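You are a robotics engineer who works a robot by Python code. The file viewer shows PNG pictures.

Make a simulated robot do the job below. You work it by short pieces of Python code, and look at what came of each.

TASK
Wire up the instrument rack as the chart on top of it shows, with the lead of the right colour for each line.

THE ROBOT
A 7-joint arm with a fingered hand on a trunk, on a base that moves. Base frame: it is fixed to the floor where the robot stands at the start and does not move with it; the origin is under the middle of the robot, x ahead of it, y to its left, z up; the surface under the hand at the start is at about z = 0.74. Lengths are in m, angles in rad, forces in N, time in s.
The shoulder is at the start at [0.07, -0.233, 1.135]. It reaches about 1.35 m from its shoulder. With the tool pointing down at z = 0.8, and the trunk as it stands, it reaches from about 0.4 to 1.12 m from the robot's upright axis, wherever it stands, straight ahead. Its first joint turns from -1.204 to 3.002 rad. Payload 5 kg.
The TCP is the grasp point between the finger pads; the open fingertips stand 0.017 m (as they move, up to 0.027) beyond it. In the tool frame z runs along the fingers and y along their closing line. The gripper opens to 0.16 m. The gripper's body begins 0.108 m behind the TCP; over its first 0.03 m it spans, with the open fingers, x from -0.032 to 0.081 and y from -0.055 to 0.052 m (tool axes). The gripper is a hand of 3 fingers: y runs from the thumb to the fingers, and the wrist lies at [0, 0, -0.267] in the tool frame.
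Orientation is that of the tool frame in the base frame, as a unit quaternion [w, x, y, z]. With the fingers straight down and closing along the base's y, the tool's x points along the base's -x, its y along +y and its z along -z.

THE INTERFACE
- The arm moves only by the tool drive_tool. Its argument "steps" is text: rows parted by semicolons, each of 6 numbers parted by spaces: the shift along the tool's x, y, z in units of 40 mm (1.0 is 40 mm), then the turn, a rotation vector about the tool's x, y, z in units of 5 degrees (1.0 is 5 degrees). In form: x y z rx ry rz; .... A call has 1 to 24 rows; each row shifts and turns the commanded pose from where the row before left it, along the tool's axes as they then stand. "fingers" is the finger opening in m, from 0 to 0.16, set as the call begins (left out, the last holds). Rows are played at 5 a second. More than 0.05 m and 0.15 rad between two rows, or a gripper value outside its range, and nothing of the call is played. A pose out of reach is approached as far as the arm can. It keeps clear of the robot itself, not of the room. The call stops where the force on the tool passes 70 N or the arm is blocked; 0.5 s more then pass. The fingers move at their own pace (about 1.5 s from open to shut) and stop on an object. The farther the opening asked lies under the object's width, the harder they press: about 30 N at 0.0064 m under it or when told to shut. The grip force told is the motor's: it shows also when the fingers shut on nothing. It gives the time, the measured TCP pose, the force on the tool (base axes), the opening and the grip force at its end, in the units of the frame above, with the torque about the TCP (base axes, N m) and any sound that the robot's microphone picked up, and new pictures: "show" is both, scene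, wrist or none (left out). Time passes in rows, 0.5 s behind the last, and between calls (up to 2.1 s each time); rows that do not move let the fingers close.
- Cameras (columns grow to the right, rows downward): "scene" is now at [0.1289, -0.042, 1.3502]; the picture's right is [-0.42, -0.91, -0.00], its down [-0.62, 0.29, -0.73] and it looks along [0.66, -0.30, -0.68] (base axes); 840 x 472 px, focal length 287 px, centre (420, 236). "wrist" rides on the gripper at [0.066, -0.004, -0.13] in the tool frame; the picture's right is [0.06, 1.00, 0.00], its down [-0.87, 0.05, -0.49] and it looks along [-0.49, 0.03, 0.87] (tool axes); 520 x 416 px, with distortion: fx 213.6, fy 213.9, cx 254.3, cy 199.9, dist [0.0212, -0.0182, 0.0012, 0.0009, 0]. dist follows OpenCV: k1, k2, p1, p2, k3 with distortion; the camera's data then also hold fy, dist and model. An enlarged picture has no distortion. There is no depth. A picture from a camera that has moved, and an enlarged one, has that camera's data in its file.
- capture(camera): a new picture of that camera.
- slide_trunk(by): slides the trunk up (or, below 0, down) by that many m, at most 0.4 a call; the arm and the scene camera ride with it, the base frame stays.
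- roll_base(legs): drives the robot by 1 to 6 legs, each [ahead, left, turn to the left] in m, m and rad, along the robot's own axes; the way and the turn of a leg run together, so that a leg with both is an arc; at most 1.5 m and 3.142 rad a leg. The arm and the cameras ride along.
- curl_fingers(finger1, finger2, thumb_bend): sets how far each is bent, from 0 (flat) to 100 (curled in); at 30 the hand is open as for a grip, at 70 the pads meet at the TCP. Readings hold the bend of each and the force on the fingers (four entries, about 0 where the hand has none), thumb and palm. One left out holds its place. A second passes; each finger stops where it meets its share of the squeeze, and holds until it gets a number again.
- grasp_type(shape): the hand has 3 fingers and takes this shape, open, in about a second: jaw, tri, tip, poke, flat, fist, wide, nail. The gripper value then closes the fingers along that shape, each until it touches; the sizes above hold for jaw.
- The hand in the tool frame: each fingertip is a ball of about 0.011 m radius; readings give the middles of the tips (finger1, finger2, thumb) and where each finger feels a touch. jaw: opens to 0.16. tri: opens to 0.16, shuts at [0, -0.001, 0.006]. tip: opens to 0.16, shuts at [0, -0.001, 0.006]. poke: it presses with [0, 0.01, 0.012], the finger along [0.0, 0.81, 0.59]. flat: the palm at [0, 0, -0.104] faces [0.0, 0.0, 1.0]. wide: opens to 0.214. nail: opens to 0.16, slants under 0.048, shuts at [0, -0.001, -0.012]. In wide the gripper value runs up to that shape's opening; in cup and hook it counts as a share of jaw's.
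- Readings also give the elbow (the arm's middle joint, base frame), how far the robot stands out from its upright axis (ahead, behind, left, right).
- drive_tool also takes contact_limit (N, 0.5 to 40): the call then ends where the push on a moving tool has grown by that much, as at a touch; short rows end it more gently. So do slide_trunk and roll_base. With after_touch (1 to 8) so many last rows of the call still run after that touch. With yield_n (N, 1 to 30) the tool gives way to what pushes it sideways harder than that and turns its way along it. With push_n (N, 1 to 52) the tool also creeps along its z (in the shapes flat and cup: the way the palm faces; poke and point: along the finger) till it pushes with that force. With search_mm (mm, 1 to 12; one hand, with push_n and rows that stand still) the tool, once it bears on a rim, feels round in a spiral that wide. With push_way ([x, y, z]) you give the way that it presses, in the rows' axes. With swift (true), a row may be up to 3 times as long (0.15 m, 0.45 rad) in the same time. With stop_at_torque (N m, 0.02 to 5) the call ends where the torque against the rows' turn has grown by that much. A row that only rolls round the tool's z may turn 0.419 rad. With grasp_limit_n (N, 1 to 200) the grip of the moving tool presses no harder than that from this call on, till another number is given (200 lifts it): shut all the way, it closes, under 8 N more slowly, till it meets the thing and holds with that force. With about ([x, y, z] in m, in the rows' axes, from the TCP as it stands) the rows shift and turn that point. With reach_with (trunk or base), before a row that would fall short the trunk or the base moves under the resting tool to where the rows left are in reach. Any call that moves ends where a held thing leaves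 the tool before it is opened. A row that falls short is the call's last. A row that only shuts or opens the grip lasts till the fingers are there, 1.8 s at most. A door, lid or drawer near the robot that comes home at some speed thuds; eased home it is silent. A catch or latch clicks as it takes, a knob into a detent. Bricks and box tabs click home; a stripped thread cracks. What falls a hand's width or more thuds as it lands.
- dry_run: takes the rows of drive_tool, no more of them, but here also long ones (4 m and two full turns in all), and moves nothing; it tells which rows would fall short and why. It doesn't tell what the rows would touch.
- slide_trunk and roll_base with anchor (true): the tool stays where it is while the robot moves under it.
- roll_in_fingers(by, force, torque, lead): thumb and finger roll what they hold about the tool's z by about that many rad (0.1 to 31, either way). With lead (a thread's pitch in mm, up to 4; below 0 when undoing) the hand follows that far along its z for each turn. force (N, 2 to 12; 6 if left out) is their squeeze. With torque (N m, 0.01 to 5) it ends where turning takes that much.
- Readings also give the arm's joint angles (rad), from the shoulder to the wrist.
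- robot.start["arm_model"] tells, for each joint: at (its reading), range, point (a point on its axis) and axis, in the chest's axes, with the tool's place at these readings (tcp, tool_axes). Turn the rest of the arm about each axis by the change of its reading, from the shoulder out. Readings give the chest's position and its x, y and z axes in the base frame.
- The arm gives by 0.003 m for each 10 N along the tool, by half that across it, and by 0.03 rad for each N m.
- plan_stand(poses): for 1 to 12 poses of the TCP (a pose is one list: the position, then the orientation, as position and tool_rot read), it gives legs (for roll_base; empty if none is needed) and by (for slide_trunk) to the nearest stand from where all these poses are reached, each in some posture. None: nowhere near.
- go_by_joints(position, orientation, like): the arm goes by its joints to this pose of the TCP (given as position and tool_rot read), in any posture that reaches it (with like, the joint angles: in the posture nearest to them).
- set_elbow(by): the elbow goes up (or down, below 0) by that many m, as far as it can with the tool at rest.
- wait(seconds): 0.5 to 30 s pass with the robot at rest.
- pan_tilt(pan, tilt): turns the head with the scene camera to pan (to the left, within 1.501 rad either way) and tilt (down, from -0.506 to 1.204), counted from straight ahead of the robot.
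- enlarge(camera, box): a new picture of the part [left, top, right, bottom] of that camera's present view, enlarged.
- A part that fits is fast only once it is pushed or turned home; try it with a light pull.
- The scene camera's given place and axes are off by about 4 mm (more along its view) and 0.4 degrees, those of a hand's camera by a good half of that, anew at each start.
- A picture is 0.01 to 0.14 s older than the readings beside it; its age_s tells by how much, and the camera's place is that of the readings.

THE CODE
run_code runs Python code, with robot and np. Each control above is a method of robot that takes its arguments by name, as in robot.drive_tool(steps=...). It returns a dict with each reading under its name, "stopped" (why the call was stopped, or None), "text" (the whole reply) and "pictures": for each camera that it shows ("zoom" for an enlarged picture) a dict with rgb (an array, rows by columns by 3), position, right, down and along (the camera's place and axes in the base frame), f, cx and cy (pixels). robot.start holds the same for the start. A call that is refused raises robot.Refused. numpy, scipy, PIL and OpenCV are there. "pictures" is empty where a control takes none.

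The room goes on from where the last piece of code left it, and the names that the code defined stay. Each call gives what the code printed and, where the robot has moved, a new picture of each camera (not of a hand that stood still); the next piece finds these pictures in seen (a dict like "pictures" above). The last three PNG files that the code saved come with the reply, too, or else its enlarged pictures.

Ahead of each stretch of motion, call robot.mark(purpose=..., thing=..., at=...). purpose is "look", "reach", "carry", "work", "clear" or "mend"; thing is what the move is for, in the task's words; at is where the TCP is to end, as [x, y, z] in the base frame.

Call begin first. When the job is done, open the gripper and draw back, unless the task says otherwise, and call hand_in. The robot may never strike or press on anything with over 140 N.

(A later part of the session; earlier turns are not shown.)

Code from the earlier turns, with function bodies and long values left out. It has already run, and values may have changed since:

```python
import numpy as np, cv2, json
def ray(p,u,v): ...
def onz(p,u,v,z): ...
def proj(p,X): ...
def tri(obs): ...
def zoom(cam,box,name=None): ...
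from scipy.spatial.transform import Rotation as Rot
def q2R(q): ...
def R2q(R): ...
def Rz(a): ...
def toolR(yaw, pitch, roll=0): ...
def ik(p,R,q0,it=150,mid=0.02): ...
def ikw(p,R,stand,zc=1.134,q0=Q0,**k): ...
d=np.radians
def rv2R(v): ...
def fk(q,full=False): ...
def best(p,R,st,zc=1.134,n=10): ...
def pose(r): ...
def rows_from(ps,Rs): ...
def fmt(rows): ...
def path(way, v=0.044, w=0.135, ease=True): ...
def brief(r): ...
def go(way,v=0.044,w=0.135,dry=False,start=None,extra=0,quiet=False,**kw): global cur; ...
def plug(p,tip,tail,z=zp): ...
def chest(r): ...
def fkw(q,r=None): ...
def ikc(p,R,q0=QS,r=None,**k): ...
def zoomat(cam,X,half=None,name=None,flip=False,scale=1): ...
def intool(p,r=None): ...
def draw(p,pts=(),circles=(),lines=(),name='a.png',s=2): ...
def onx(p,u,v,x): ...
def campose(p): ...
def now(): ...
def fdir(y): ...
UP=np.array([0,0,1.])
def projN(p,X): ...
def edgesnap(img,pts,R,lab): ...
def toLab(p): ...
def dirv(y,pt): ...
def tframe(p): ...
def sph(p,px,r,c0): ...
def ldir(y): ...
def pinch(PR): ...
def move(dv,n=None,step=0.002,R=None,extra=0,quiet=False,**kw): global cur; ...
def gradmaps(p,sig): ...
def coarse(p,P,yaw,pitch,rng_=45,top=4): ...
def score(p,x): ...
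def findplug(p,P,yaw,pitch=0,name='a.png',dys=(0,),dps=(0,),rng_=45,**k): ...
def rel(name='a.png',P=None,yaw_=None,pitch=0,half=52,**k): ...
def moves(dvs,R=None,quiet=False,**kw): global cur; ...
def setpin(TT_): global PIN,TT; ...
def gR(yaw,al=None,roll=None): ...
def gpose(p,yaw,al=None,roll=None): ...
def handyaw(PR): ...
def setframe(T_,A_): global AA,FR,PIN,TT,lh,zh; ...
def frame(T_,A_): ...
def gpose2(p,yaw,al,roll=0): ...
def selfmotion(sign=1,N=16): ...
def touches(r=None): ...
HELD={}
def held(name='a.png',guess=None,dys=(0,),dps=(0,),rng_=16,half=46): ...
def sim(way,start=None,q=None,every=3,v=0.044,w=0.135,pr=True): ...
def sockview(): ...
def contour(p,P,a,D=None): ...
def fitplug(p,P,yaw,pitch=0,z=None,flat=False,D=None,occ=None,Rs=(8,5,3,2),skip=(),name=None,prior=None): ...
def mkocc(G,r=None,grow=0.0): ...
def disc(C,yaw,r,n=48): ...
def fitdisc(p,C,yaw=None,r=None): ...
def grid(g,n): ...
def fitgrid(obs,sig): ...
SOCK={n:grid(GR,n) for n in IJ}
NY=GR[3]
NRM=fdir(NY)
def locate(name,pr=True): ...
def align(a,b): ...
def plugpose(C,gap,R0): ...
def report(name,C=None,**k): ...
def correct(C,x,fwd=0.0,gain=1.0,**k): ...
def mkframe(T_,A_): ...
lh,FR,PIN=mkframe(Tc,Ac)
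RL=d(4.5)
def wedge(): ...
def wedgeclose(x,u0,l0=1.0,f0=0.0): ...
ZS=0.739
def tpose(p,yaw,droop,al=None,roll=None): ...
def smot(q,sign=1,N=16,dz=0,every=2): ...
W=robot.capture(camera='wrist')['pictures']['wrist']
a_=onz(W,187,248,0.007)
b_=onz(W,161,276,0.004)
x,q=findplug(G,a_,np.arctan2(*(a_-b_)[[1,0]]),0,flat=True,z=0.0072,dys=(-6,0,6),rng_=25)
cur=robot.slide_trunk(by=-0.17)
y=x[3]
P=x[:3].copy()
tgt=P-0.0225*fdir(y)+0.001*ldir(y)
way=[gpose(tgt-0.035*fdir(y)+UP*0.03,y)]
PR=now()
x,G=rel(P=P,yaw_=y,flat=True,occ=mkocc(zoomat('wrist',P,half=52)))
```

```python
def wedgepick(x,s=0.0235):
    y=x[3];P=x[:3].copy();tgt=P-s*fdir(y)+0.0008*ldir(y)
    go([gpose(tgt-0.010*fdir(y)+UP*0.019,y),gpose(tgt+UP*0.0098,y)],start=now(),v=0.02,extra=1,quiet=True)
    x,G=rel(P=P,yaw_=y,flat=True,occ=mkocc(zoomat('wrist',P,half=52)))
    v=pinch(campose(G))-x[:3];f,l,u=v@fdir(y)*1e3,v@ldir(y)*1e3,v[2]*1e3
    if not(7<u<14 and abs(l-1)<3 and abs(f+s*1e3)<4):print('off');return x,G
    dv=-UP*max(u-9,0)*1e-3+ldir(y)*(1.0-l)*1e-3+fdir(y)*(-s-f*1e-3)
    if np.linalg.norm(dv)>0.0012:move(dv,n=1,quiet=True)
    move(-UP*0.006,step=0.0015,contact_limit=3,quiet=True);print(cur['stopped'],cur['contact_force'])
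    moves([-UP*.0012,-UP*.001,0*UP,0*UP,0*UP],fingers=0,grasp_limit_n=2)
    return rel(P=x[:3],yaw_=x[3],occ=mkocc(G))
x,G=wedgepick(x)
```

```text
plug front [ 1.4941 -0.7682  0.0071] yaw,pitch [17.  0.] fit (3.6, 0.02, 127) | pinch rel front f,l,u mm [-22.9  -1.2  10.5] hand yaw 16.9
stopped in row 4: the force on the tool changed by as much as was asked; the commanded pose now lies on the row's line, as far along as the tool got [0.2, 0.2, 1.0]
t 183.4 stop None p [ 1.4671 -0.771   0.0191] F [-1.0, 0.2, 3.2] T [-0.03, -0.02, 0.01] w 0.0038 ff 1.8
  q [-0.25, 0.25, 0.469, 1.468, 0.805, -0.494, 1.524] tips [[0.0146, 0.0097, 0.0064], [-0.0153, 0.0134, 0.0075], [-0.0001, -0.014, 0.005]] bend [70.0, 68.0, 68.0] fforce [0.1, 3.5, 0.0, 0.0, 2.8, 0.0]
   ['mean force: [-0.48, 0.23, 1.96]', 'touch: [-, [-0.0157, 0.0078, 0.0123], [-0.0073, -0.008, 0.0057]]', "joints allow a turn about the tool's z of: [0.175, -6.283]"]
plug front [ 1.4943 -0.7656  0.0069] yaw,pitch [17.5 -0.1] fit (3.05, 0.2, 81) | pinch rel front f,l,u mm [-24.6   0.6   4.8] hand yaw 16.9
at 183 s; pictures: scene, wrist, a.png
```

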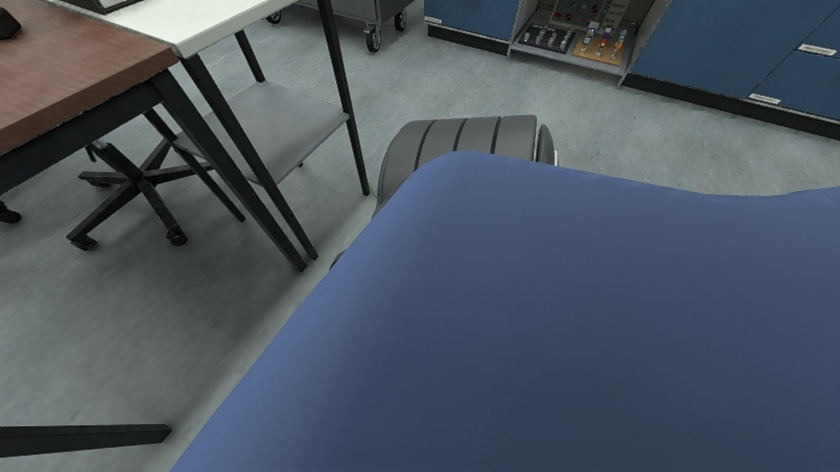

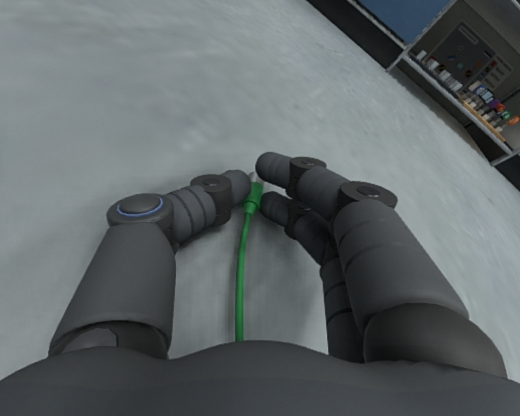

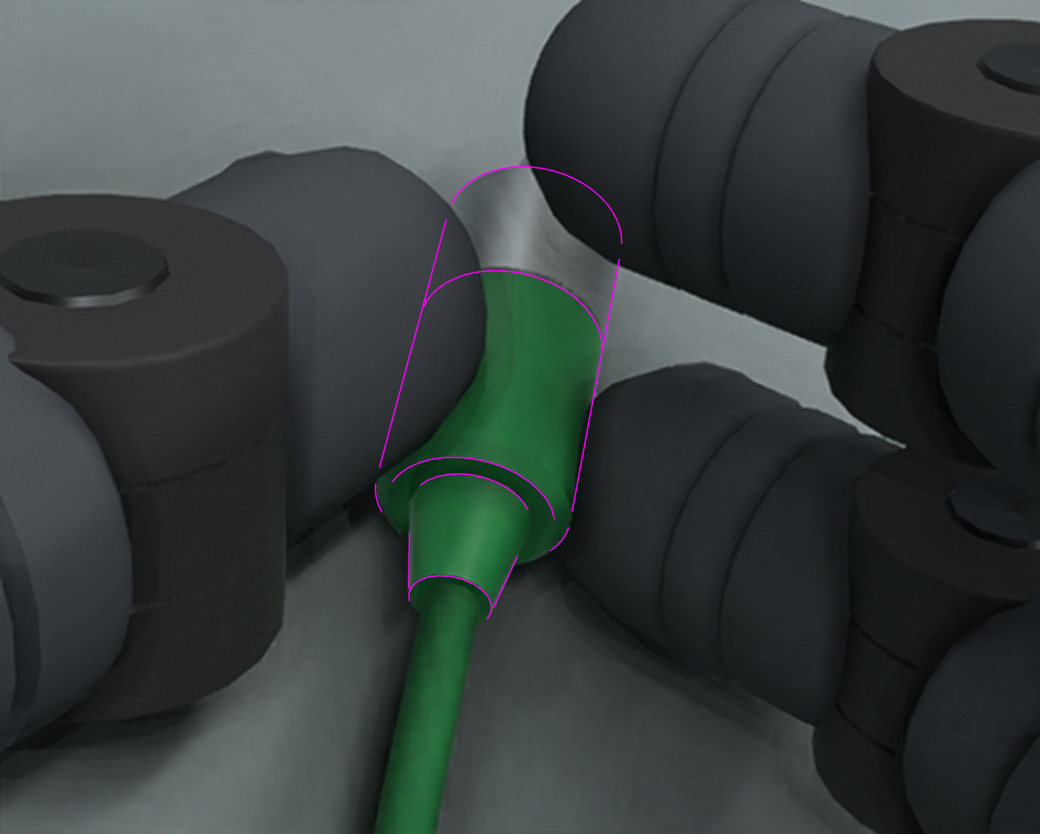

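```python
robot.mark(purpose='mend',thing='green lead, back up to the shelf',at=[1.365,-0.64,0.78])
moves([UP*0.001,UP*0.002,UP*0.004],fingers=0,grasp_limit_n=8,quiet=True)
PR=now();p0=pinch(PR)
go([gpose(p0+UP*0.03,d(18)),gpose([1.45,-0.80,0.21],d(45))],start=PR,v=0.035)
HELD.clear();x,G=held();print(wedge())
```

```text
t 186.5 stop None p [ 1.4465 -0.7983  0.2203] F [0.1, 0.4, -0.9] T [0.02, -0.01, 0.05] w 0.0027 ff 8.0
  q [-0.693, 0.36, 0.677, 1.967, 0.211, -0.59, 1.801] tips [[0.0145, 0.006, 0.0039], [-0.0153, 0.0134, 0.0075], [0.0001, -0.0119, 0.0041]] bend [72.0, 68.0, 69.0] fforce [0.0, 5.9, 0.0, 0.1, 5.9, 0.1]
   ['touch: [-, [-0.0131, 0.0054, 0.0072], [-0.0065, -0.006, 0.0062]]', "joints allow a turn about the tool's z of: [1.396, -5.236]"]
  err [0.001  0.0011 0.0018] [-0.13 -0.44 -0.31]
held: P [-0.0042  0.0024  0.0313] a [0.3726 0.1318 0.9186] alpha 67.1 side 2.2 | world [ 1.4695 -0.7826  0.2058] [46.9  2.3] (2.55, 0.2, 86) chord 13.2 grip at s=25.0 off-axis [-0.9  0.7  3.9]
(np.float64(23.2), array([14.4, 18. ]))
at 187 s; pictures: scene, wrist, a.png
```

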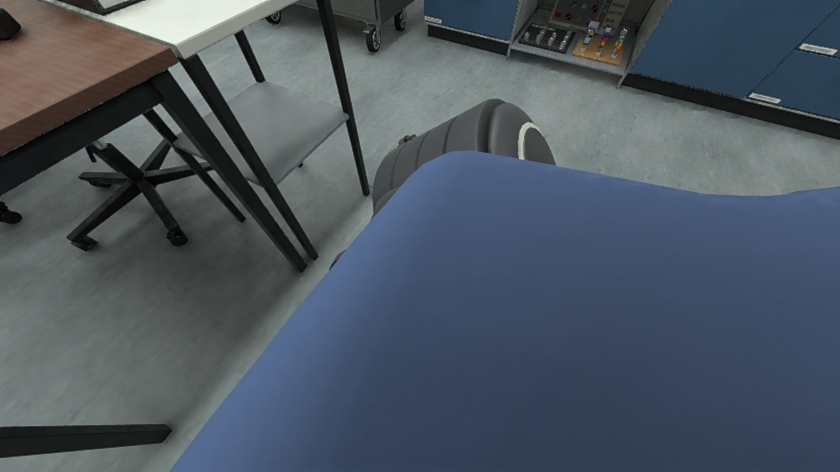

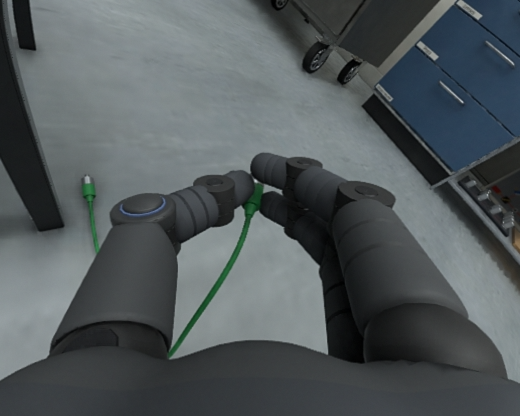

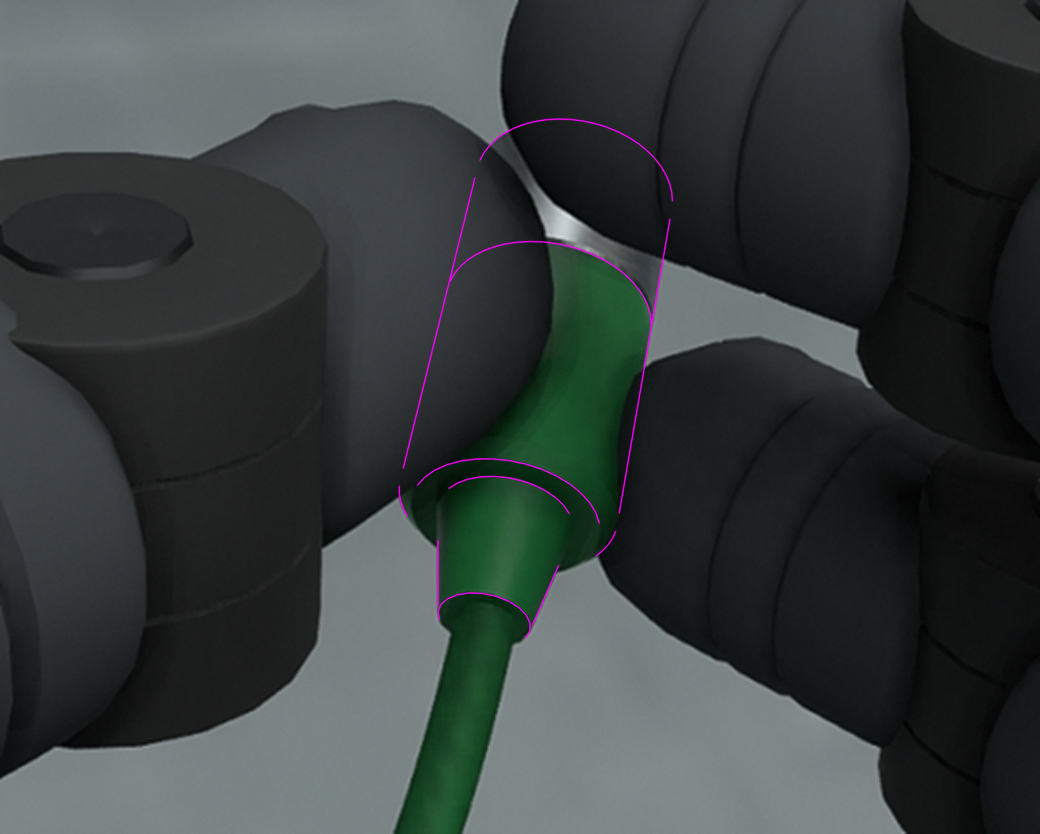

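```python
cur=robot.slide_trunk(by=0.4);print(cur['stopped'])
if not cur['stopped']:cur=robot.slide_trunk(by=0.17);brief(cur)
cur=robot.pan_tilt(pan=-0.45,tilt=0.55)
x,G=held();print(wedge())
def edgex(y):return 1.3449+0.0686*(y+0.6804)
RHO=d(40)
def ppose(pc,yaw,rho):
    # tool pose that puts the plug's axis point at the pinch on pc, plug level along yaw, pinch frame rolled by rho
    R0=gR(yaw,roll=RL+rho);R=align(R0@HELD['a'],fdir(yaw))@R0
    s=(HELD['P']-PIN)@HELD['a'];g=HELD['P']-s*HELD['a']
    return np.array(pc)-R@g,R
yE=-0.632
hov=ppose([edgex(yE)+0.0035,yE,ZS+0.0072+0.012],NY,RHO)
PR=now();way=[ppose([1.40,-0.70,0.80],d(72),d(25)),hov]
sim(way,start=PR,every=2);go(way,start=PR,dry=True)
```

```text
the held thing left the tool; the commanded pose is now the measured one
held: P [-0.0009 -0.0008  0.0242] a [0.2388 0.107  0.9652] alpha 74.9 side -0.6 | world [ 1.4616 -0.7841  0.4288] [44.7 -5.7] (0.77, 0.26, 13) 
(np.float64(4.6), array([12.7,  8. ]))
2 tcp [ 1.45 -0.8   0.51] q [-0.76  0.41  0.78  2.06  0.05 -0.64  1.97] elbow [ 1.12 -1.48  0.59] wrist [ 1.28 -0.98  0.6 ] 
4 tcp [ 1.44 -0.79  0.59] q [-0.85  0.48  0.94  2.15 -0.18 -0.66  2.24] elbow [ 1.16 -1.49  0.64] wrist [ 1.29 -0.99  0.69] 
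6 tcp [ 1.44 -0.78  0.68] q [-0.93  0.57  1.12  2.2  -0.4  -0.6   2.54] elbow [ 1.21 -1.49  0.69] wrist [ 1.31 -0.99  0.77] 
8 tcp [ 1.43 -0.75  0.76] q [-0.98  0.66  1.28  2.2  -0.56 -0.46  2.79] elbow [ 1.25 -1.47  0.73] wrist [ 1.33 -0.99  0.85] 
10 tcp [ 1.4  -0.7   0.81] q [-0.93  0.73  1.3   2.13 -0.6  -0.23  2.91] elbow [ 1.27 -1.44  0.74] wrist [ 1.35 -0.95  0.87] 
12 tcp [ 1.37 -0.65  0.78] q [-0.86  0.79  1.19  2.02 -0.59 -0.01  2.99] elbow [ 1.29 -1.4   0.73] wrist [ 1.38 -0.91  0.83] 
13 tcp [ 1.36 -0.64  0.76] q [-0.84  0.8   1.14  1.99 -0.58  0.04  3.  ] elbow [ 1.29 -1.38  0.72] wrist [ 1.38 -0.9   0.82] 
13 rows: every row is in reach
fingertips at the last pose, as now bent (base frame): [[1.365, -0.625, 0.774], [1.357, -0.632, 0.746], [1.347, -0.631, 0.764]]
at 192 s; pictures: scene, wrist, a.png
```

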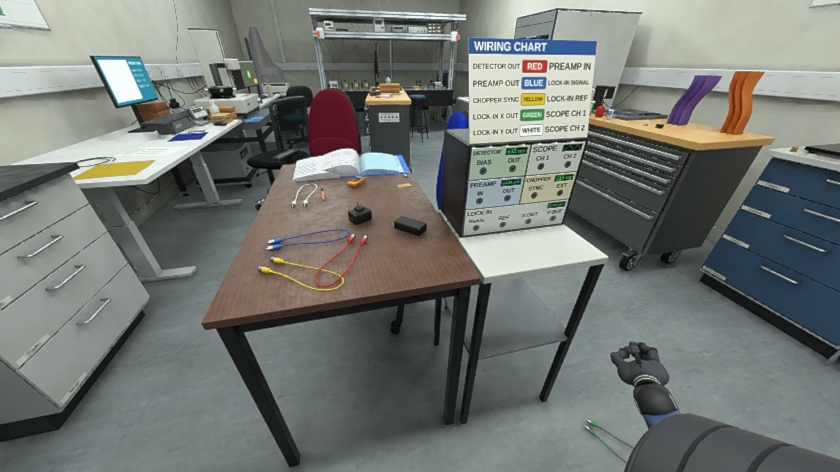

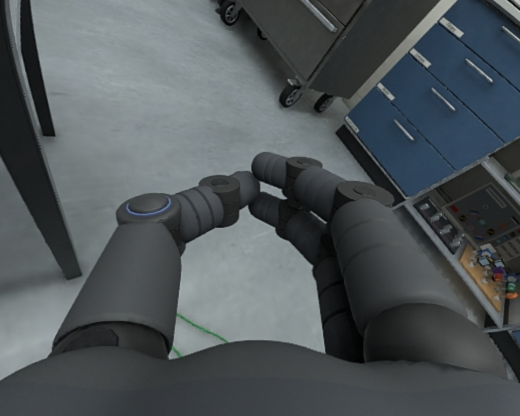

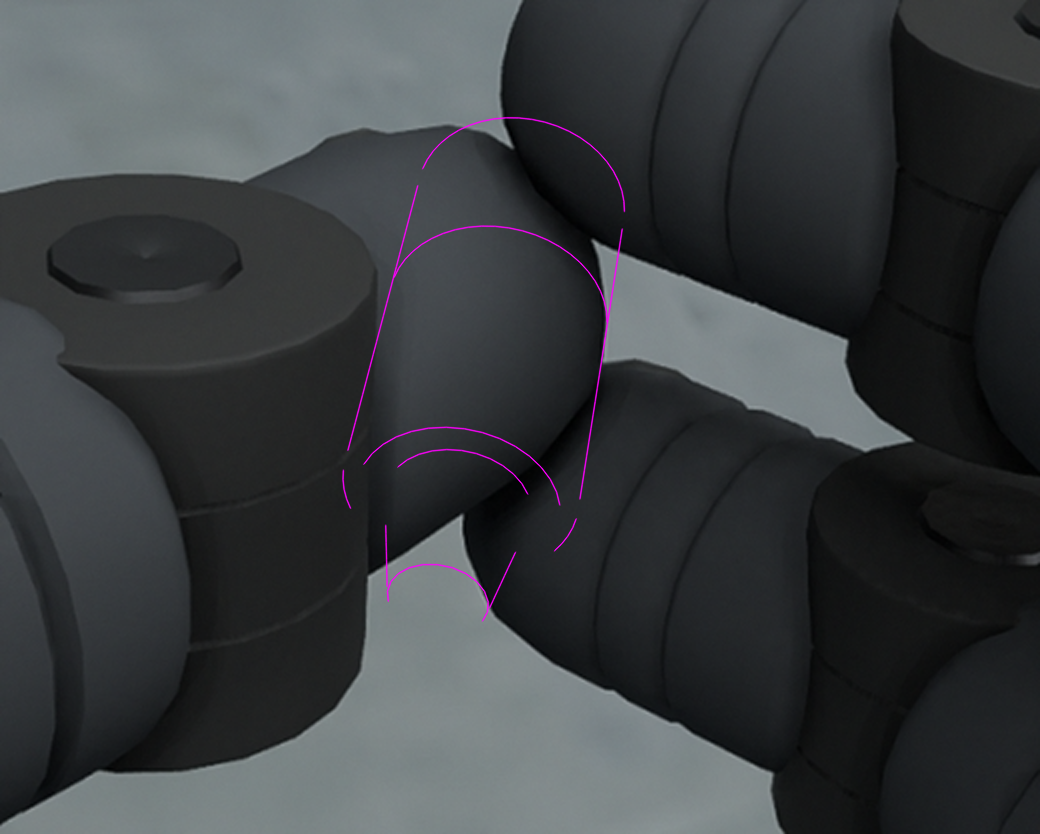

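```python
HELD.clear()
print(cur['text'])
Z=zoom('scene',[545,393,685,472],'b.png')
W=robot.capture(camera='wrist')['pictures']['wrist']
```

```text
time: 192.3
position: [1.4471, -0.7976, 0.437]
tool_rot: [-0.085, 0.671, 0.477, 0.561]
contact_force: [0.0, 0.2, -0.7]
wrist_torque: [0.0, 0.01, -0.06]
width: 0.0003
finger_force: 4.7
shape: tip
bend: [71.0, 72.0, 71.0]
finger forces: [0.0, 0.0, 0.1, 0.0, 0.0, 0.0]
fingertips: [[0.0145, 0.0064, 0.0051], [-0.0147, 0.0062, 0.0043], [0.0004, -0.0079, 0.0032]]
joint angles: [-0.696, 0.361, 0.679, 1.976, 0.211, -0.597, 1.801]
elbow: [1.0915, -1.4594, 0.5667]
trunk travel left (down, up): [-0.367, 0.573]
robot x, y, heading: [0.6085, -1.2893, 1.721]
stands out: [0.392, 0.331, 0.28, 0.927]
chest position: [0.6125, -1.29, 0.9786]
chest axes: [[-0.148, 0.989, 0.0003], [-0.989, -0.148, 0.0049], [0.0049, 0.0004, 1.0]]
head pan, tilt: [-0.452, 0.55]
at 192 s; pictures: b.png
```

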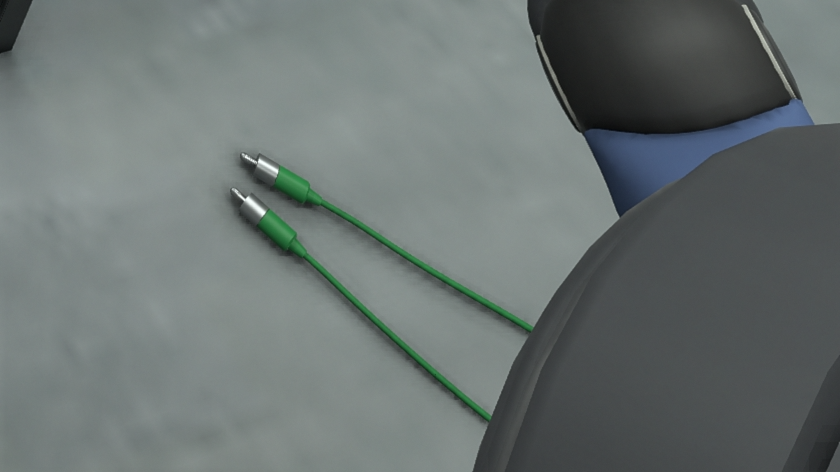

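```python
PL=[]
for f_,t_ in [((259,165),(322,201)),((246,203),(303,253))]:
    a_=onz(Z,*f_,0.0072);b_=onz(Z,*t_,0.0072);yy=np.arctan2(*(a_-b_)[[1,0]])
    x,q=findplug(Z,a_,yy,0,flat=True,z=0.0072,rng_=8,name='a.png');print(x,np.degrees(x[3]),q);PL.append(x)
print(np.linalg.norm(PL[0][:3]-PL[1][:3]),np.linalg.norm((PL[0][:3]-0.023*fdir(PL[0][3]))-(PL[1][:3]-0.023*fdir(PL[1][3]))))
def vR(yaw,lean=0.0):
    # hand pointing down, plug along the tool's -x at heading yaw (camera behind); lean: fingers lean forward
    return Rz(yaw)@Rot.from_rotvec([0,-lean,0]).as_matrix()@np.diag([-1,1,-1.])
print(vR(0))
```

```text
[ 1.426  -0.7934  0.0072  2.2001  0.    ] 126.05641538372704 (3.86, 0.23, 108)
[ 1.4023 -0.8096  0.0072  1.8943 -0.    ] 108.53293643343387 (3.84, 0.25, 108)
0.02874922076189115 0.035714992210197076
[[-1.  0.  0.]
 [ 0.  1.  0.]
 [ 0.  0. -1.]]
at 192 s; pictures: a.png
```

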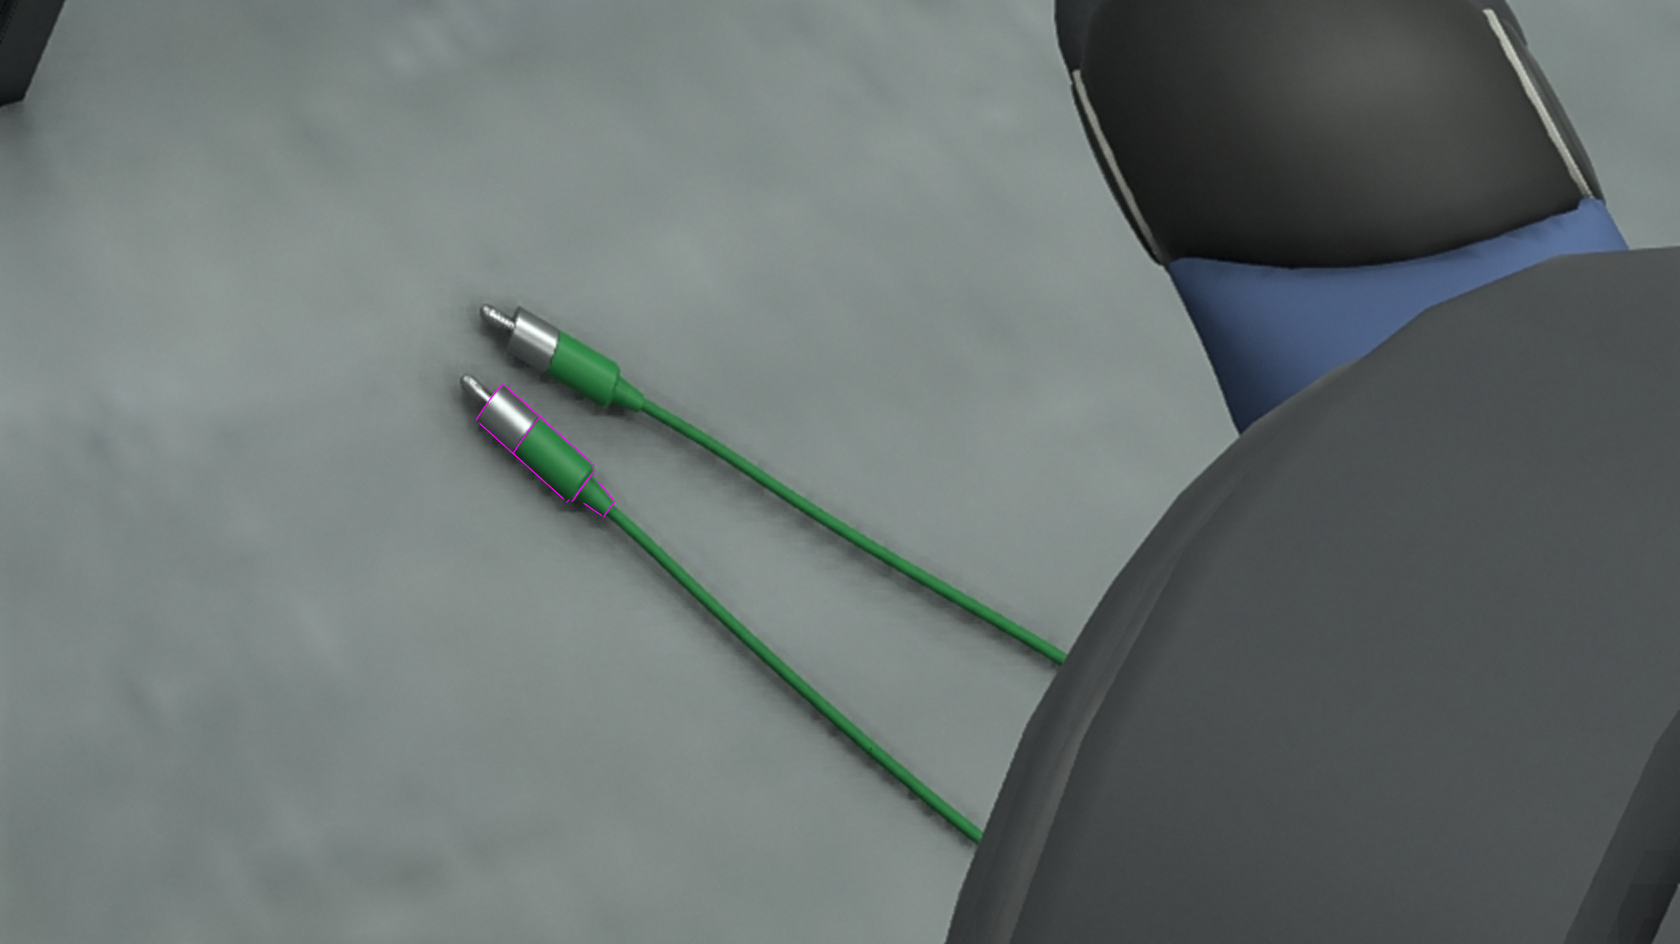

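```python
x=PL[1].copy();x[:2]+=[0.010,0.0];y=x[3];P=x[:3].copy()
PR=now();way=[(P-0.045*fdir(y)+UP*0.25,vR(y))]
q1=sim(way,start=PR,every=3);go(way,start=PR,dry=True)
sim([(P-0.025*fdir(y)+UP*0.16,vR(y))],start=way[-1],q=q1,every=9)
```

```text
3 tcp [ 1.44 -0.81  0.42] q [-0.55  0.28  0.66  1.96  0.36 -0.78  1.82] elbow [ 1.04 -1.41  0.51] wrist [ 1.24 -0.94  0.53] 
6 tcp [ 1.44 -0.81  0.39] q [-0.38  0.23  0.64  1.93  0.64 -0.98  1.77] elbow [ 1.   -1.34  0.47] wrist [ 1.23 -0.89  0.53] 
9 tcp [ 1.44 -0.82  0.36] q [-0.24  0.26  0.61  1.85  1.02 -1.16  1.7 ] elbow [ 1.   -1.26  0.45] wrist [ 1.25 -0.85  0.54] 
12 tcp [ 1.43 -0.83  0.33] q [-0.17  0.4   0.53  1.71  1.47 -1.4   1.62] elbow [ 1.07 -1.21  0.47] wrist [ 1.28 -0.82  0.55] SHORT 0.008
15 tcp [ 1.43 -0.84  0.31] q [-0.25  0.56  0.44  1.61  1.47 -1.76  2.14] elbow [ 1.15 -1.22  0.52] wrist [ 1.33 -0.82  0.55] 
18 tcp [ 1.43 -0.85  0.28] q [-0.18  0.53  0.55  1.49  1.47 -1.93  2.28] elbow [ 1.13 -1.2   0.51] wrist [ 1.38 -0.83  0.54] 
21 tcp [ 1.43 -0.85  0.26] q [-0.11  0.49  0.7   1.39  1.44 -2.01  2.38] elbow [ 1.11 -1.17  0.49] wrist [ 1.43 -0.85  0.52] 
21 rows: every row is in reach
fingertips at the last pose, as now bent (base frame): [[1.425, -0.867, 0.251], [1.416, -0.839, 0.251], [1.434, -0.848, 0.253]]
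4 tcp [ 1.42 -0.83  0.17] q [ 0.21  0.33  1.02  1.18  1.41 -1.56  2.07] elbow [ 1.02 -1.03  0.47] wrist [ 1.42 -0.83  0.43]
at 192 s; pictures: scene, wrist
```

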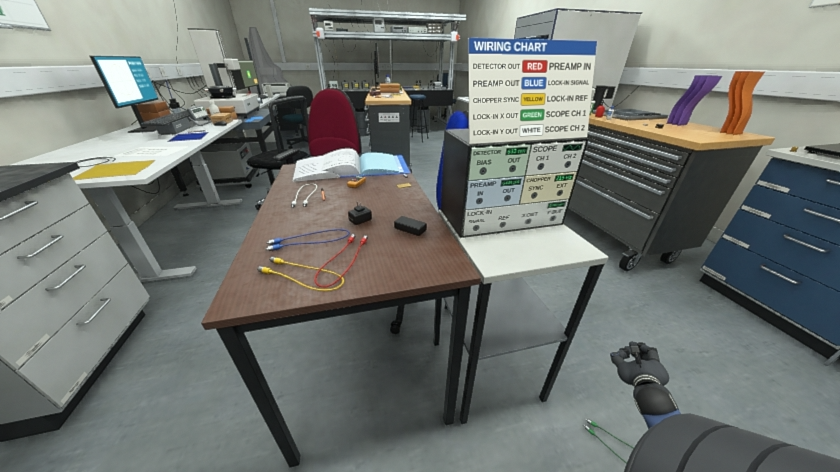

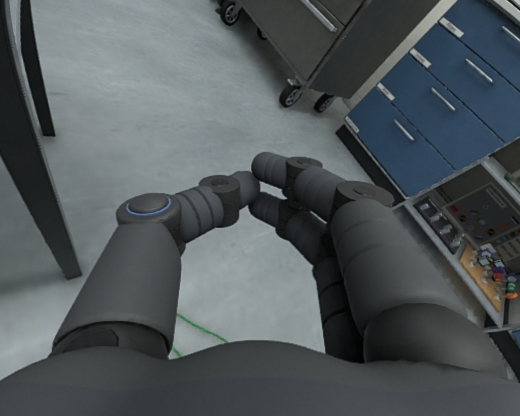

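```python
def jpath(qa,qb,n=8):
    for t in np.linspace(0,1,n+1):
        p,R,js=fkw(qa+(qb-qa)*t);print('%.2f'%t,p.round(3),'z',R[:,2].round(2),'elb',js[3].round(2),'wr',js[5].round(2))
for dz in (0.10,0.16):
  for zz in (0.012+dz,0.27):
    for q0 in ([0.4,0.0,1.4,1.2,0,-1.2,1.5],):
        qq,e1_,e2_=ikc(P-0.025*fdir(y)+UP*zz,vR(y),np.array(q0,float),it=80,mid=0);print(dz,zz,qq.round(2),round(e1_,4),round(e2_,4),(fkw(qq)[2][3]-UP*dz).round(2))
hp=(P-0.045*fdir(y)+UP*0.23,vR(y))
qh,e1_,e2_=ikc(hp[0],hp[1],qq,it=80,mid=0);print(qh.round(2))
jpath(np.array(cur['joint angles']),qh)
```

```text
0.1 0.112 [ 0.29  0.27  1.19  1.13  1.14 -1.38  2.21] 0.0 0.0 [ 0.99 -1.    0.37]
0.1 0.27 [-0.07  0.43  0.77  1.47  1.16 -1.96  2.6 ] 0.0 0.0 [ 1.08 -1.16  0.38]
0.16 0.17200000000000001 [ 0.13  0.33  0.95  1.26  1.25 -1.65  2.31] 0.0 0.0 [ 1.02 -1.07  0.3 ]
0.16 0.27 [-0.07  0.43  0.77  1.47  1.16 -1.96  2.6 ] 0.0 0.0 [ 1.08 -1.16  0.32]
[-0.02  0.38  0.85  1.41  1.17 -1.85  2.5 ]
0.00 [ 1.443 -0.8    0.443] z [ 0.67  0.65 -0.35] elb [ 1.09 -1.46  0.56] wr [ 1.26 -0.97  0.54]
0.12 [ 1.504 -0.827  0.428] z [ 0.79  0.47 -0.4 ] elb [ 1.09 -1.43  0.54] wr [ 1.29 -0.95  0.54]
0.25 [ 1.545 -0.86   0.406] z [ 0.83  0.29 -0.48] elb [ 1.08 -1.39  0.52] wr [ 1.32 -0.94  0.53]
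0.38 [ 1.566 -0.89   0.378] z [ 0.81  0.11 -0.58] elb [ 1.08 -1.35  0.5 ] wr [ 1.35 -0.92  0.53]
0.50 [ 1.566 -0.913  0.344] z [ 0.72 -0.02 -0.69] elb [ 1.08 -1.31  0.49] wr [ 1.37 -0.91  0.53]
0.62 [ 1.548 -0.923  0.309] z [ 0.58 -0.11 -0.81] elb [ 1.07 -1.27  0.48] wr [ 1.39 -0.89  0.52]
0.75 [ 1.516 -0.917  0.277] z [ 0.4  -0.14 -0.91] elb [ 1.07 -1.23  0.47] wr [ 1.41 -0.88  0.52]
0.88 [ 1.473 -0.893  0.251] z [ 0.2  -0.1  -0.97] elb [ 1.06 -1.18  0.47] wr [ 1.42 -0.87  0.51]
1.00 [ 1.427 -0.852  0.237] z [-0.  0. -1.] elb [ 1.06 -1.14  0.47] wr [ 1.43 -0.85  0.5 ]
at 192 s; pictures: none, as the robot has not moved
```

```python
LIM=np.array(robot.start['arm_model']['range'])
def bestq(p,R,q0,dz=0,pr=True,N=14):
    q,e1_,e2_=ikc(np.array(p)+UP*dz,R,np.array(q0,float),it=80,mid=0);out=[]
    import io,contextlib
    with contextlib.redirect_stdout(io.StringIO()):
        qs=smot(q,-1,N)[::-1]+smot(q,1,N)[1:]
    c,B=chest(cur)
    for qq in qs:
        e=fkw(qq)[2][3]-UP*dz;m=np.minimum(qq-LIM[:,0],LIM[:,1]-qq).min();out.append((m,qq,e))
    if pr:
        for m,qq,e in out[::2]:print('%.2f'%m,qq.round(2),e.round(2),'r %.2f'%np.linalg.norm(e[:2]-c[:2]))
    return out
o=bestq(P-0.025*fdir(y)+UP*0.012,vR(y),[0.29,0.27,1.19,1.13,1.14,-1.38,2.21],dz=0.12)
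```

```text
0.00 [ 0.11  0.23  1.11  1.31  0.41 -1.57  3.  ] [ 0.98 -1.09  0.33] r 0.42
0.00 [ 0.11  0.23  1.11  1.31  0.41 -1.57  3.  ] [ 0.98 -1.09  0.33] r 0.42
0.00 [ 0.11  0.23  1.11  1.31  0.41 -1.57  3.  ] [ 0.98 -1.09  0.33] r 0.42
0.09 [ 0.12  0.24  1.1   1.3   0.51 -1.56  2.91] [ 0.98 -1.08  0.33] r 0.42
0.29 [ 0.14  0.25  1.08  1.27  0.73 -1.55  2.71] [ 0.98 -1.07  0.33] r 0.43
0.48 [ 0.17  0.27  1.08  1.23  0.94 -1.53  2.5 ] [ 0.99 -1.05  0.34] r 0.44
0.33 [ 0.22  0.28  1.1   1.19  1.13 -1.49  2.29] [ 0.99 -1.03  0.35] r 0.46
0.18 [ 0.29  0.29  1.16  1.14  1.29 -1.41  2.08] [ 0.99 -1.    0.36] r 0.48
0.10 [ 0.39  0.29  1.29  1.12  1.37 -1.27  1.89] [ 0.99 -0.95  0.38] r 0.51
0.09 [ 0.5   0.3   1.45  1.12  1.38 -1.1   1.74] [ 0.99 -0.91  0.4 ] r 0.54
0.12 [ 0.61  0.31  1.62  1.13  1.35 -0.93  1.62] [ 0.99 -0.86  0.43] r 0.57
0.18 [ 0.72  0.34  1.79  1.14  1.29 -0.75  1.5 ] [ 1.   -0.82  0.47] r 0.60
0.25 [ 0.84  0.38  1.96  1.17  1.21 -0.58  1.39] [ 1.01 -0.79  0.51] r 0.64
0.34 [ 0.94  0.44  2.12  1.19  1.12 -0.42  1.28] [ 1.04 -0.76  0.55] r 0.67
at 192 s; pictures: none, as the robot has not moved
```

```python
o=bestq(P-0.025*fdir(y)+UP*0.012,vR(y),[0.1,0.2,1.1,1.3,-0.3,-1.57,-2.5],dz=0.12,N=8)
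print('XOUT, trunk +0.45');o2=bestq(SOCK['XOUT']-NRM*0.026,vR(NY,d(7)),[0.3,0.1,0.8,1.3,0,-1.4,-1.9],dz=-0.45,N=8)
```

```text
0.00 [ 0.1   0.23  1.15  1.32  0.09 -1.57 -3.  ] [ 0.98 -1.1   0.32] r 0.41
0.00 [ 0.1   0.23  1.15  1.32  0.09 -1.57 -3.  ] [ 0.98 -1.1   0.32] r 0.41
0.11 [ 0.09  0.23  1.17  1.32 -0.03 -1.57 -2.89] [ 0.98 -1.1   0.32] r 0.41
0.30 [ 0.09  0.23  1.2   1.32 -0.26 -1.57 -2.7 ] [ 0.98 -1.1   0.32] r 0.41
0.44 [ 0.08  0.25  1.23  1.3  -0.48 -1.56 -2.5 ] [ 0.99 -1.11  0.33] r 0.42
0.45 [ 0.08  0.27  1.24  1.27 -0.7  -1.55 -2.3 ] [ 1.   -1.11  0.33] r 0.43
0.47 [ 0.07  0.31  1.25  1.24 -0.91 -1.53 -2.1 ] [ 1.02 -1.11  0.34] r 0.45
0.36 [ 0.05  0.35  1.22  1.19 -1.11 -1.5  -1.88] [ 1.04 -1.12  0.34] r 0.46
XOUT, trunk +0.45
0.22 [ 0.31  0.29  0.47  1.44  0.73 -1.78 -2.6 ] [ 0.97 -0.97  0.93] r 0.48
0.24 [ 0.31  0.26  0.54  1.46  0.5  -1.77 -2.43] [ 0.96 -0.97  0.93] r 0.47
0.25 [ 0.31  0.23  0.61  1.48  0.27 -1.76 -2.26] [ 0.94 -0.97  0.92] r 0.46
0.25 [ 0.32  0.2   0.68  1.48  0.03 -1.76 -2.09] [ 0.93 -0.97  0.92] r 0.45
0.25 [ 0.34  0.19  0.74  1.48 -0.21 -1.76 -1.92] [ 0.92 -0.96  0.92] r 0.45
0.24 [ 0.37  0.17  0.81  1.47 -0.44 -1.77 -1.75] [ 0.92 -0.95  0.93] r 0.46
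0.23 [ 0.4   0.17  0.87  1.45 -0.67 -1.78 -1.58] [ 0.91 -0.94  0.93] r 0.46
0.21 [ 0.44  0.16  0.94  1.41 -0.91 -1.8  -1.41] [ 0.91 -0.92  0.94] r 0.47
at 192 s; pictures: none, as the robot has not moved
```

```python
hp=(P-0.04*fdir(y)+UP*0.20,vR(y))
qh,e1_,e2_=ikc(hp[0],hp[1],np.array([0.0,0.3,1.15,1.4,-0.55,-1.8,-2.45]),it=80,mid=0);print(qh.round(2),e1_,e2_)
jpath(np.array(cur['joint angles']),qh)
```

```text
[ 0.13  0.23  1.32  1.44 -0.55 -1.71 -2.53] 1.0284627439539688e-10 3.2058023627947615e-10
0.00 [ 1.443 -0.8    0.443] z [ 0.67  0.65 -0.35] elb [ 1.09 -1.46  0.56] wr [ 1.26 -0.97  0.54]
0.12 [ 1.487 -0.806  0.42 ] z [ 0.71  0.54 -0.45] elb [ 1.08 -1.42  0.53] wr [ 1.3  -0.95  0.54]
0.25 [ 1.52  -0.818  0.394] z [ 0.72  0.43 -0.55] elb [ 1.07 -1.38  0.51] wr [ 1.33 -0.93  0.54]
0.38 [ 1.54  -0.832  0.364] z [ 0.68  0.32 -0.66] elb [ 1.05 -1.33  0.48] wr [ 1.36 -0.92  0.54]
0.50 [ 1.545 -0.846  0.33 ] z [ 0.6   0.22 -0.77] elb [ 1.04 -1.29  0.47] wr [ 1.38 -0.91  0.53]
0.62 [ 1.534 -0.856  0.296] z [ 0.49  0.14 -0.86] elb [ 1.02 -1.24  0.45] wr [ 1.4  -0.89  0.53]
0.75 [ 1.509 -0.861  0.262] z [ 0.34  0.08 -0.94] elb [ 1.01 -1.19  0.45] wr [ 1.42 -0.88  0.51]
0.88 [ 1.472 -0.858  0.232] z [ 0.18  0.03 -0.98] elb [ 0.99 -1.14  0.44] wr [ 1.42 -0.87  0.49]
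1.00 [ 1.425 -0.847  0.207] z [-0.  0. -1.] elb [ 0.98 -1.08  0.45] wr [ 1.42 -0.85  0.47]
at 192 s; pictures: none, as the robot has not moved
```

```python
robot.mark(purpose='mend',thing='green lead on the floor',at=list(P-0.025*fdir(y)+UP*0.005))
cur=robot.go_by_joints(position=list(hp[0]),orientation=list(R2q(hp[1])),like=list(qh));brief(cur)
cur=robot.grasp_type(shape='nail')
moves([0*UP]*6,fingers=0.025,grasp_limit_n=5,quiet=True)
cur=robot.slide_trunk(by=-0.12);brief(cur);print(cur['elbow'])
Z=zoomat('scene',np.array(cur['position'])-UP*0.02,half=70,name='b.png')
G=zoomat('wrist',np.array(cur['position'])-UP*0.02,half=110,name='a.png',scale=2)
```

```text
t 199.6 stop None p [ 1.4257 -0.8485  0.2076] F [-0.8, 1.1, 0.8] T [-0.02, -0.02, 0.0] w 0.0003 ff 8.1
  q [0.148, 0.225, 1.354, 1.452, -0.651, -1.728, -2.459] tips [[0.0155, 0.0047, 0.0046], [-0.0141, 0.0051, 0.0049], [0.0004, -0.0067, 0.0033]] bend [72.0, 72.0, 70.0] fforce [0.0, 0.1, 0.1, 0.0, 0.0, 0.0]
t 206.2 stop None p [ 1.4261 -0.8477  0.0881] F [0.2, -0.7, -0.3] T [0.04, -0.01, 0.02] w 0.0257 ff 0.0
  q [0.143, 0.225, 1.34, 1.456, -0.593, -1.73, -2.503] tips [[0.0154, 0.0236, -0.0119], [-0.0153, 0.0229, -0.0118], [-0.0007, -0.0243, -0.0133]] bend [69.0, 69.0, 54.0] fforce [0.0, 0.0, 0.0, 0.1, 0.0, 0.0]
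[0.9791, -1.0787, 0.3241]
at 206 s; pictures: scene, wrist, b.png, a.png
```

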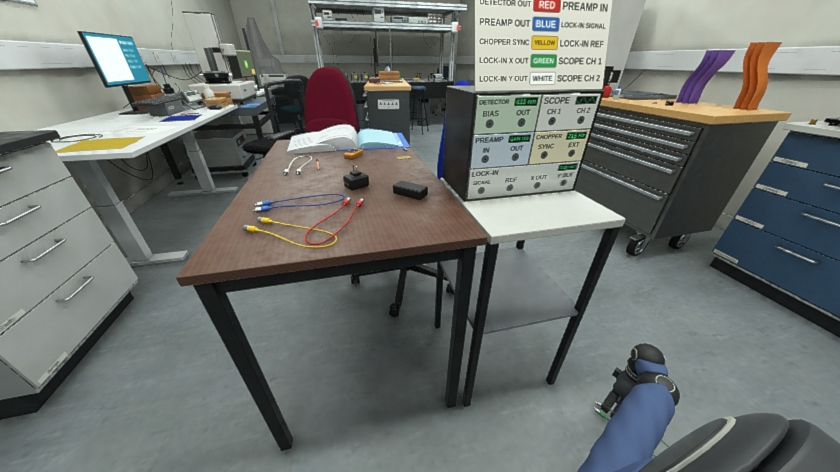

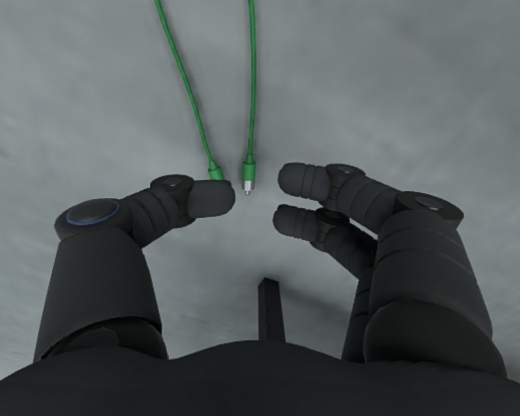

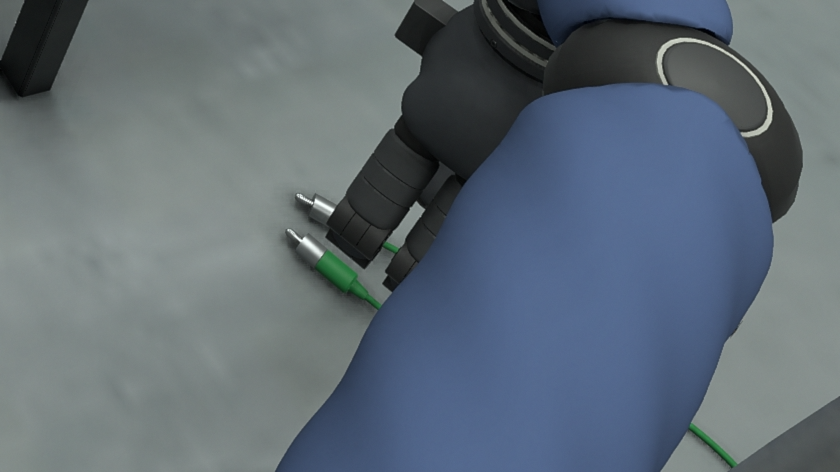

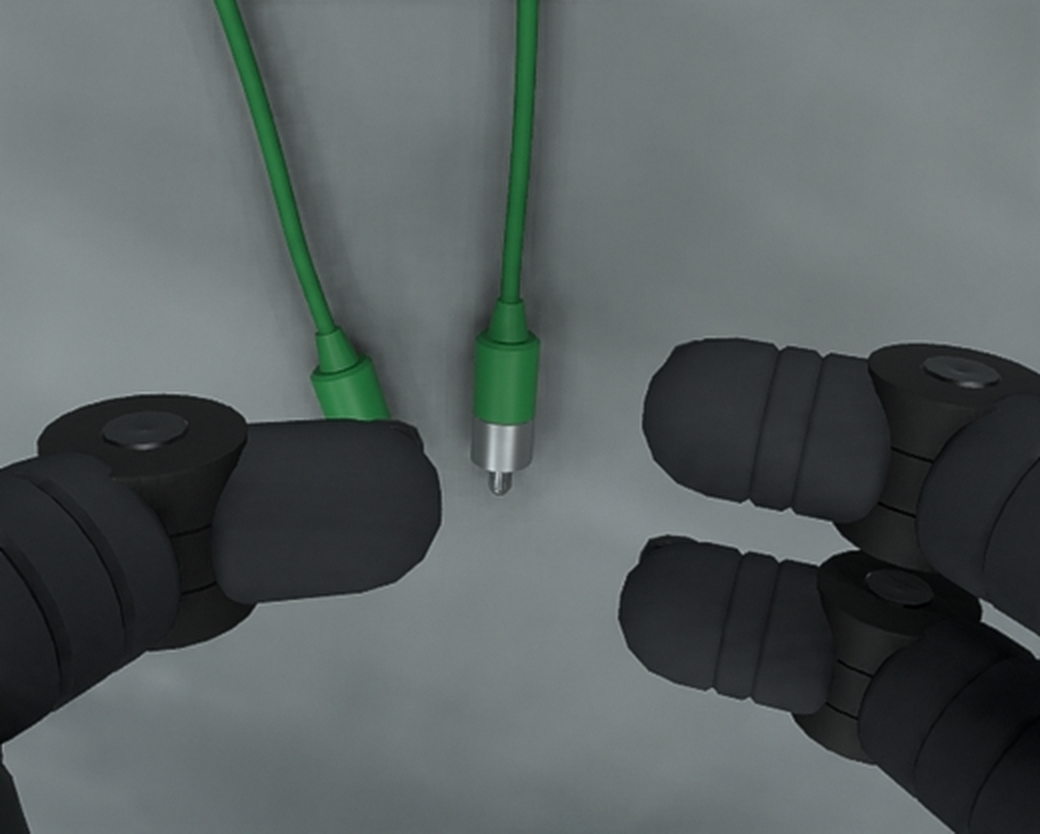

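```python
G=zoomat('wrist',P-0.02*fdir(y),half=50)
a_=onz(G,*proj(G,P),0.0072)
x,q=findplug(G,P,y,0,flat=True,z=0.0072,rng_=45,name='a.png');print(x,np.degrees(x[3]),q)
xf,q=findplug(G,x[:3],x[3],0,flat=True,rng_=4,name=None);print('free z',xf,q)
y=x[3];P=x[:3].copy()
```

```text
[ 1.4165 -0.8108  0.0072  1.892  -0.    ] 108.40075944072393 (3.93, 0.23, 160)
free z [ 1.4163 -0.8102  0.0056  1.8922  0.    ] (4.06, 0.06, 159)
at 206 s; pictures: a.png
```

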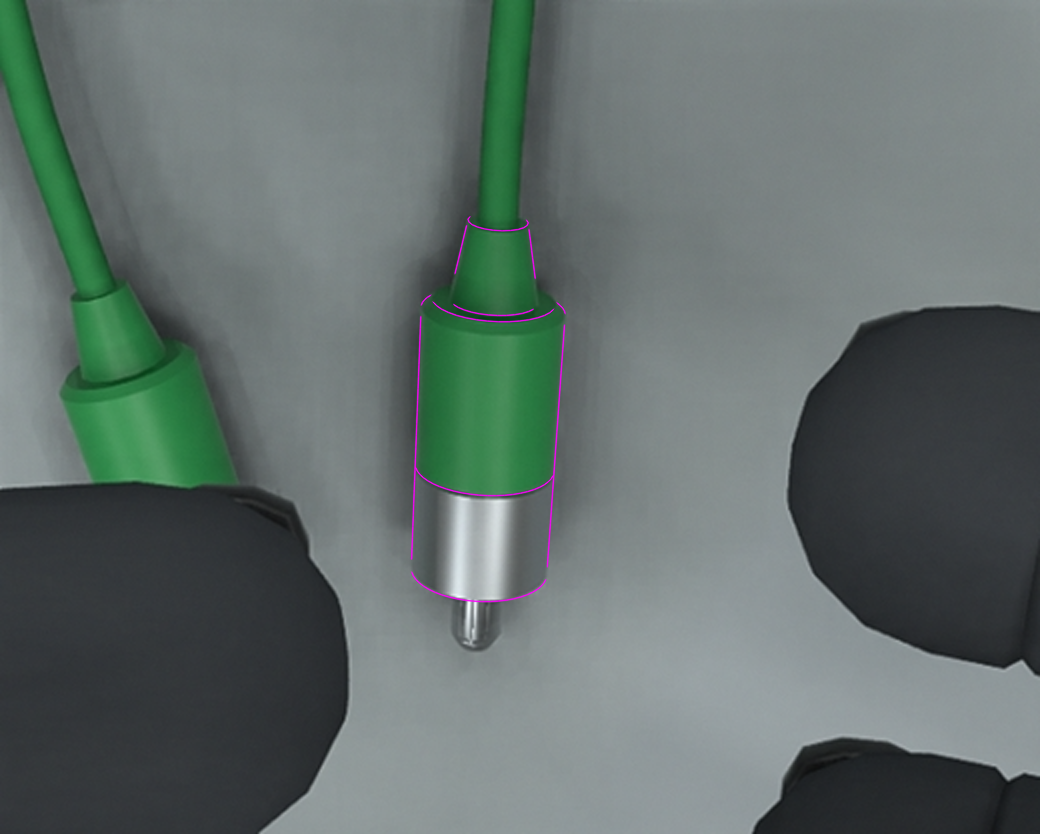

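```python
c0=P-0.029*fdir(y)+0.0355*ldir(y);c0[2]=0
go([(c0+UP*0.042,vR(y))],start=now(),v=0.02,fingers=0.085,extra=2)
G=zoomat('wrist',P-0.02*fdir(y)-0.02*ldir(y),half=110,name='a.png',scale=2)
```

```text
t 207.6 stop None p [ 1.393  -0.8493  0.0402] F [0.0, -0.2, 0.1] T [0.02, -0.01, -0.01] w 0.0847 ff 0.0
  q [0.094, 0.183, 1.288, 1.433, -0.586, -1.644, -2.452] tips [[0.0152, 0.0537, 0.0054], [-0.0152, 0.0531, 0.007], [-0.0005, -0.0552, 0.0058]] bend [49.0, 49.0, 49.0] fforce [0.0, 0.0, 0.1, 0.1, 0.0, 0.0]
   ['mean force: [0.03, 0.21, -0.09]', "joints allow a turn about the tool's z of: [6.283, -1.222]"]
  err [ 0.001   0.0002 -0.0018] [-0.09  0.07 -0.01]
at 208 s; pictures: scene, wrist, a.png
```

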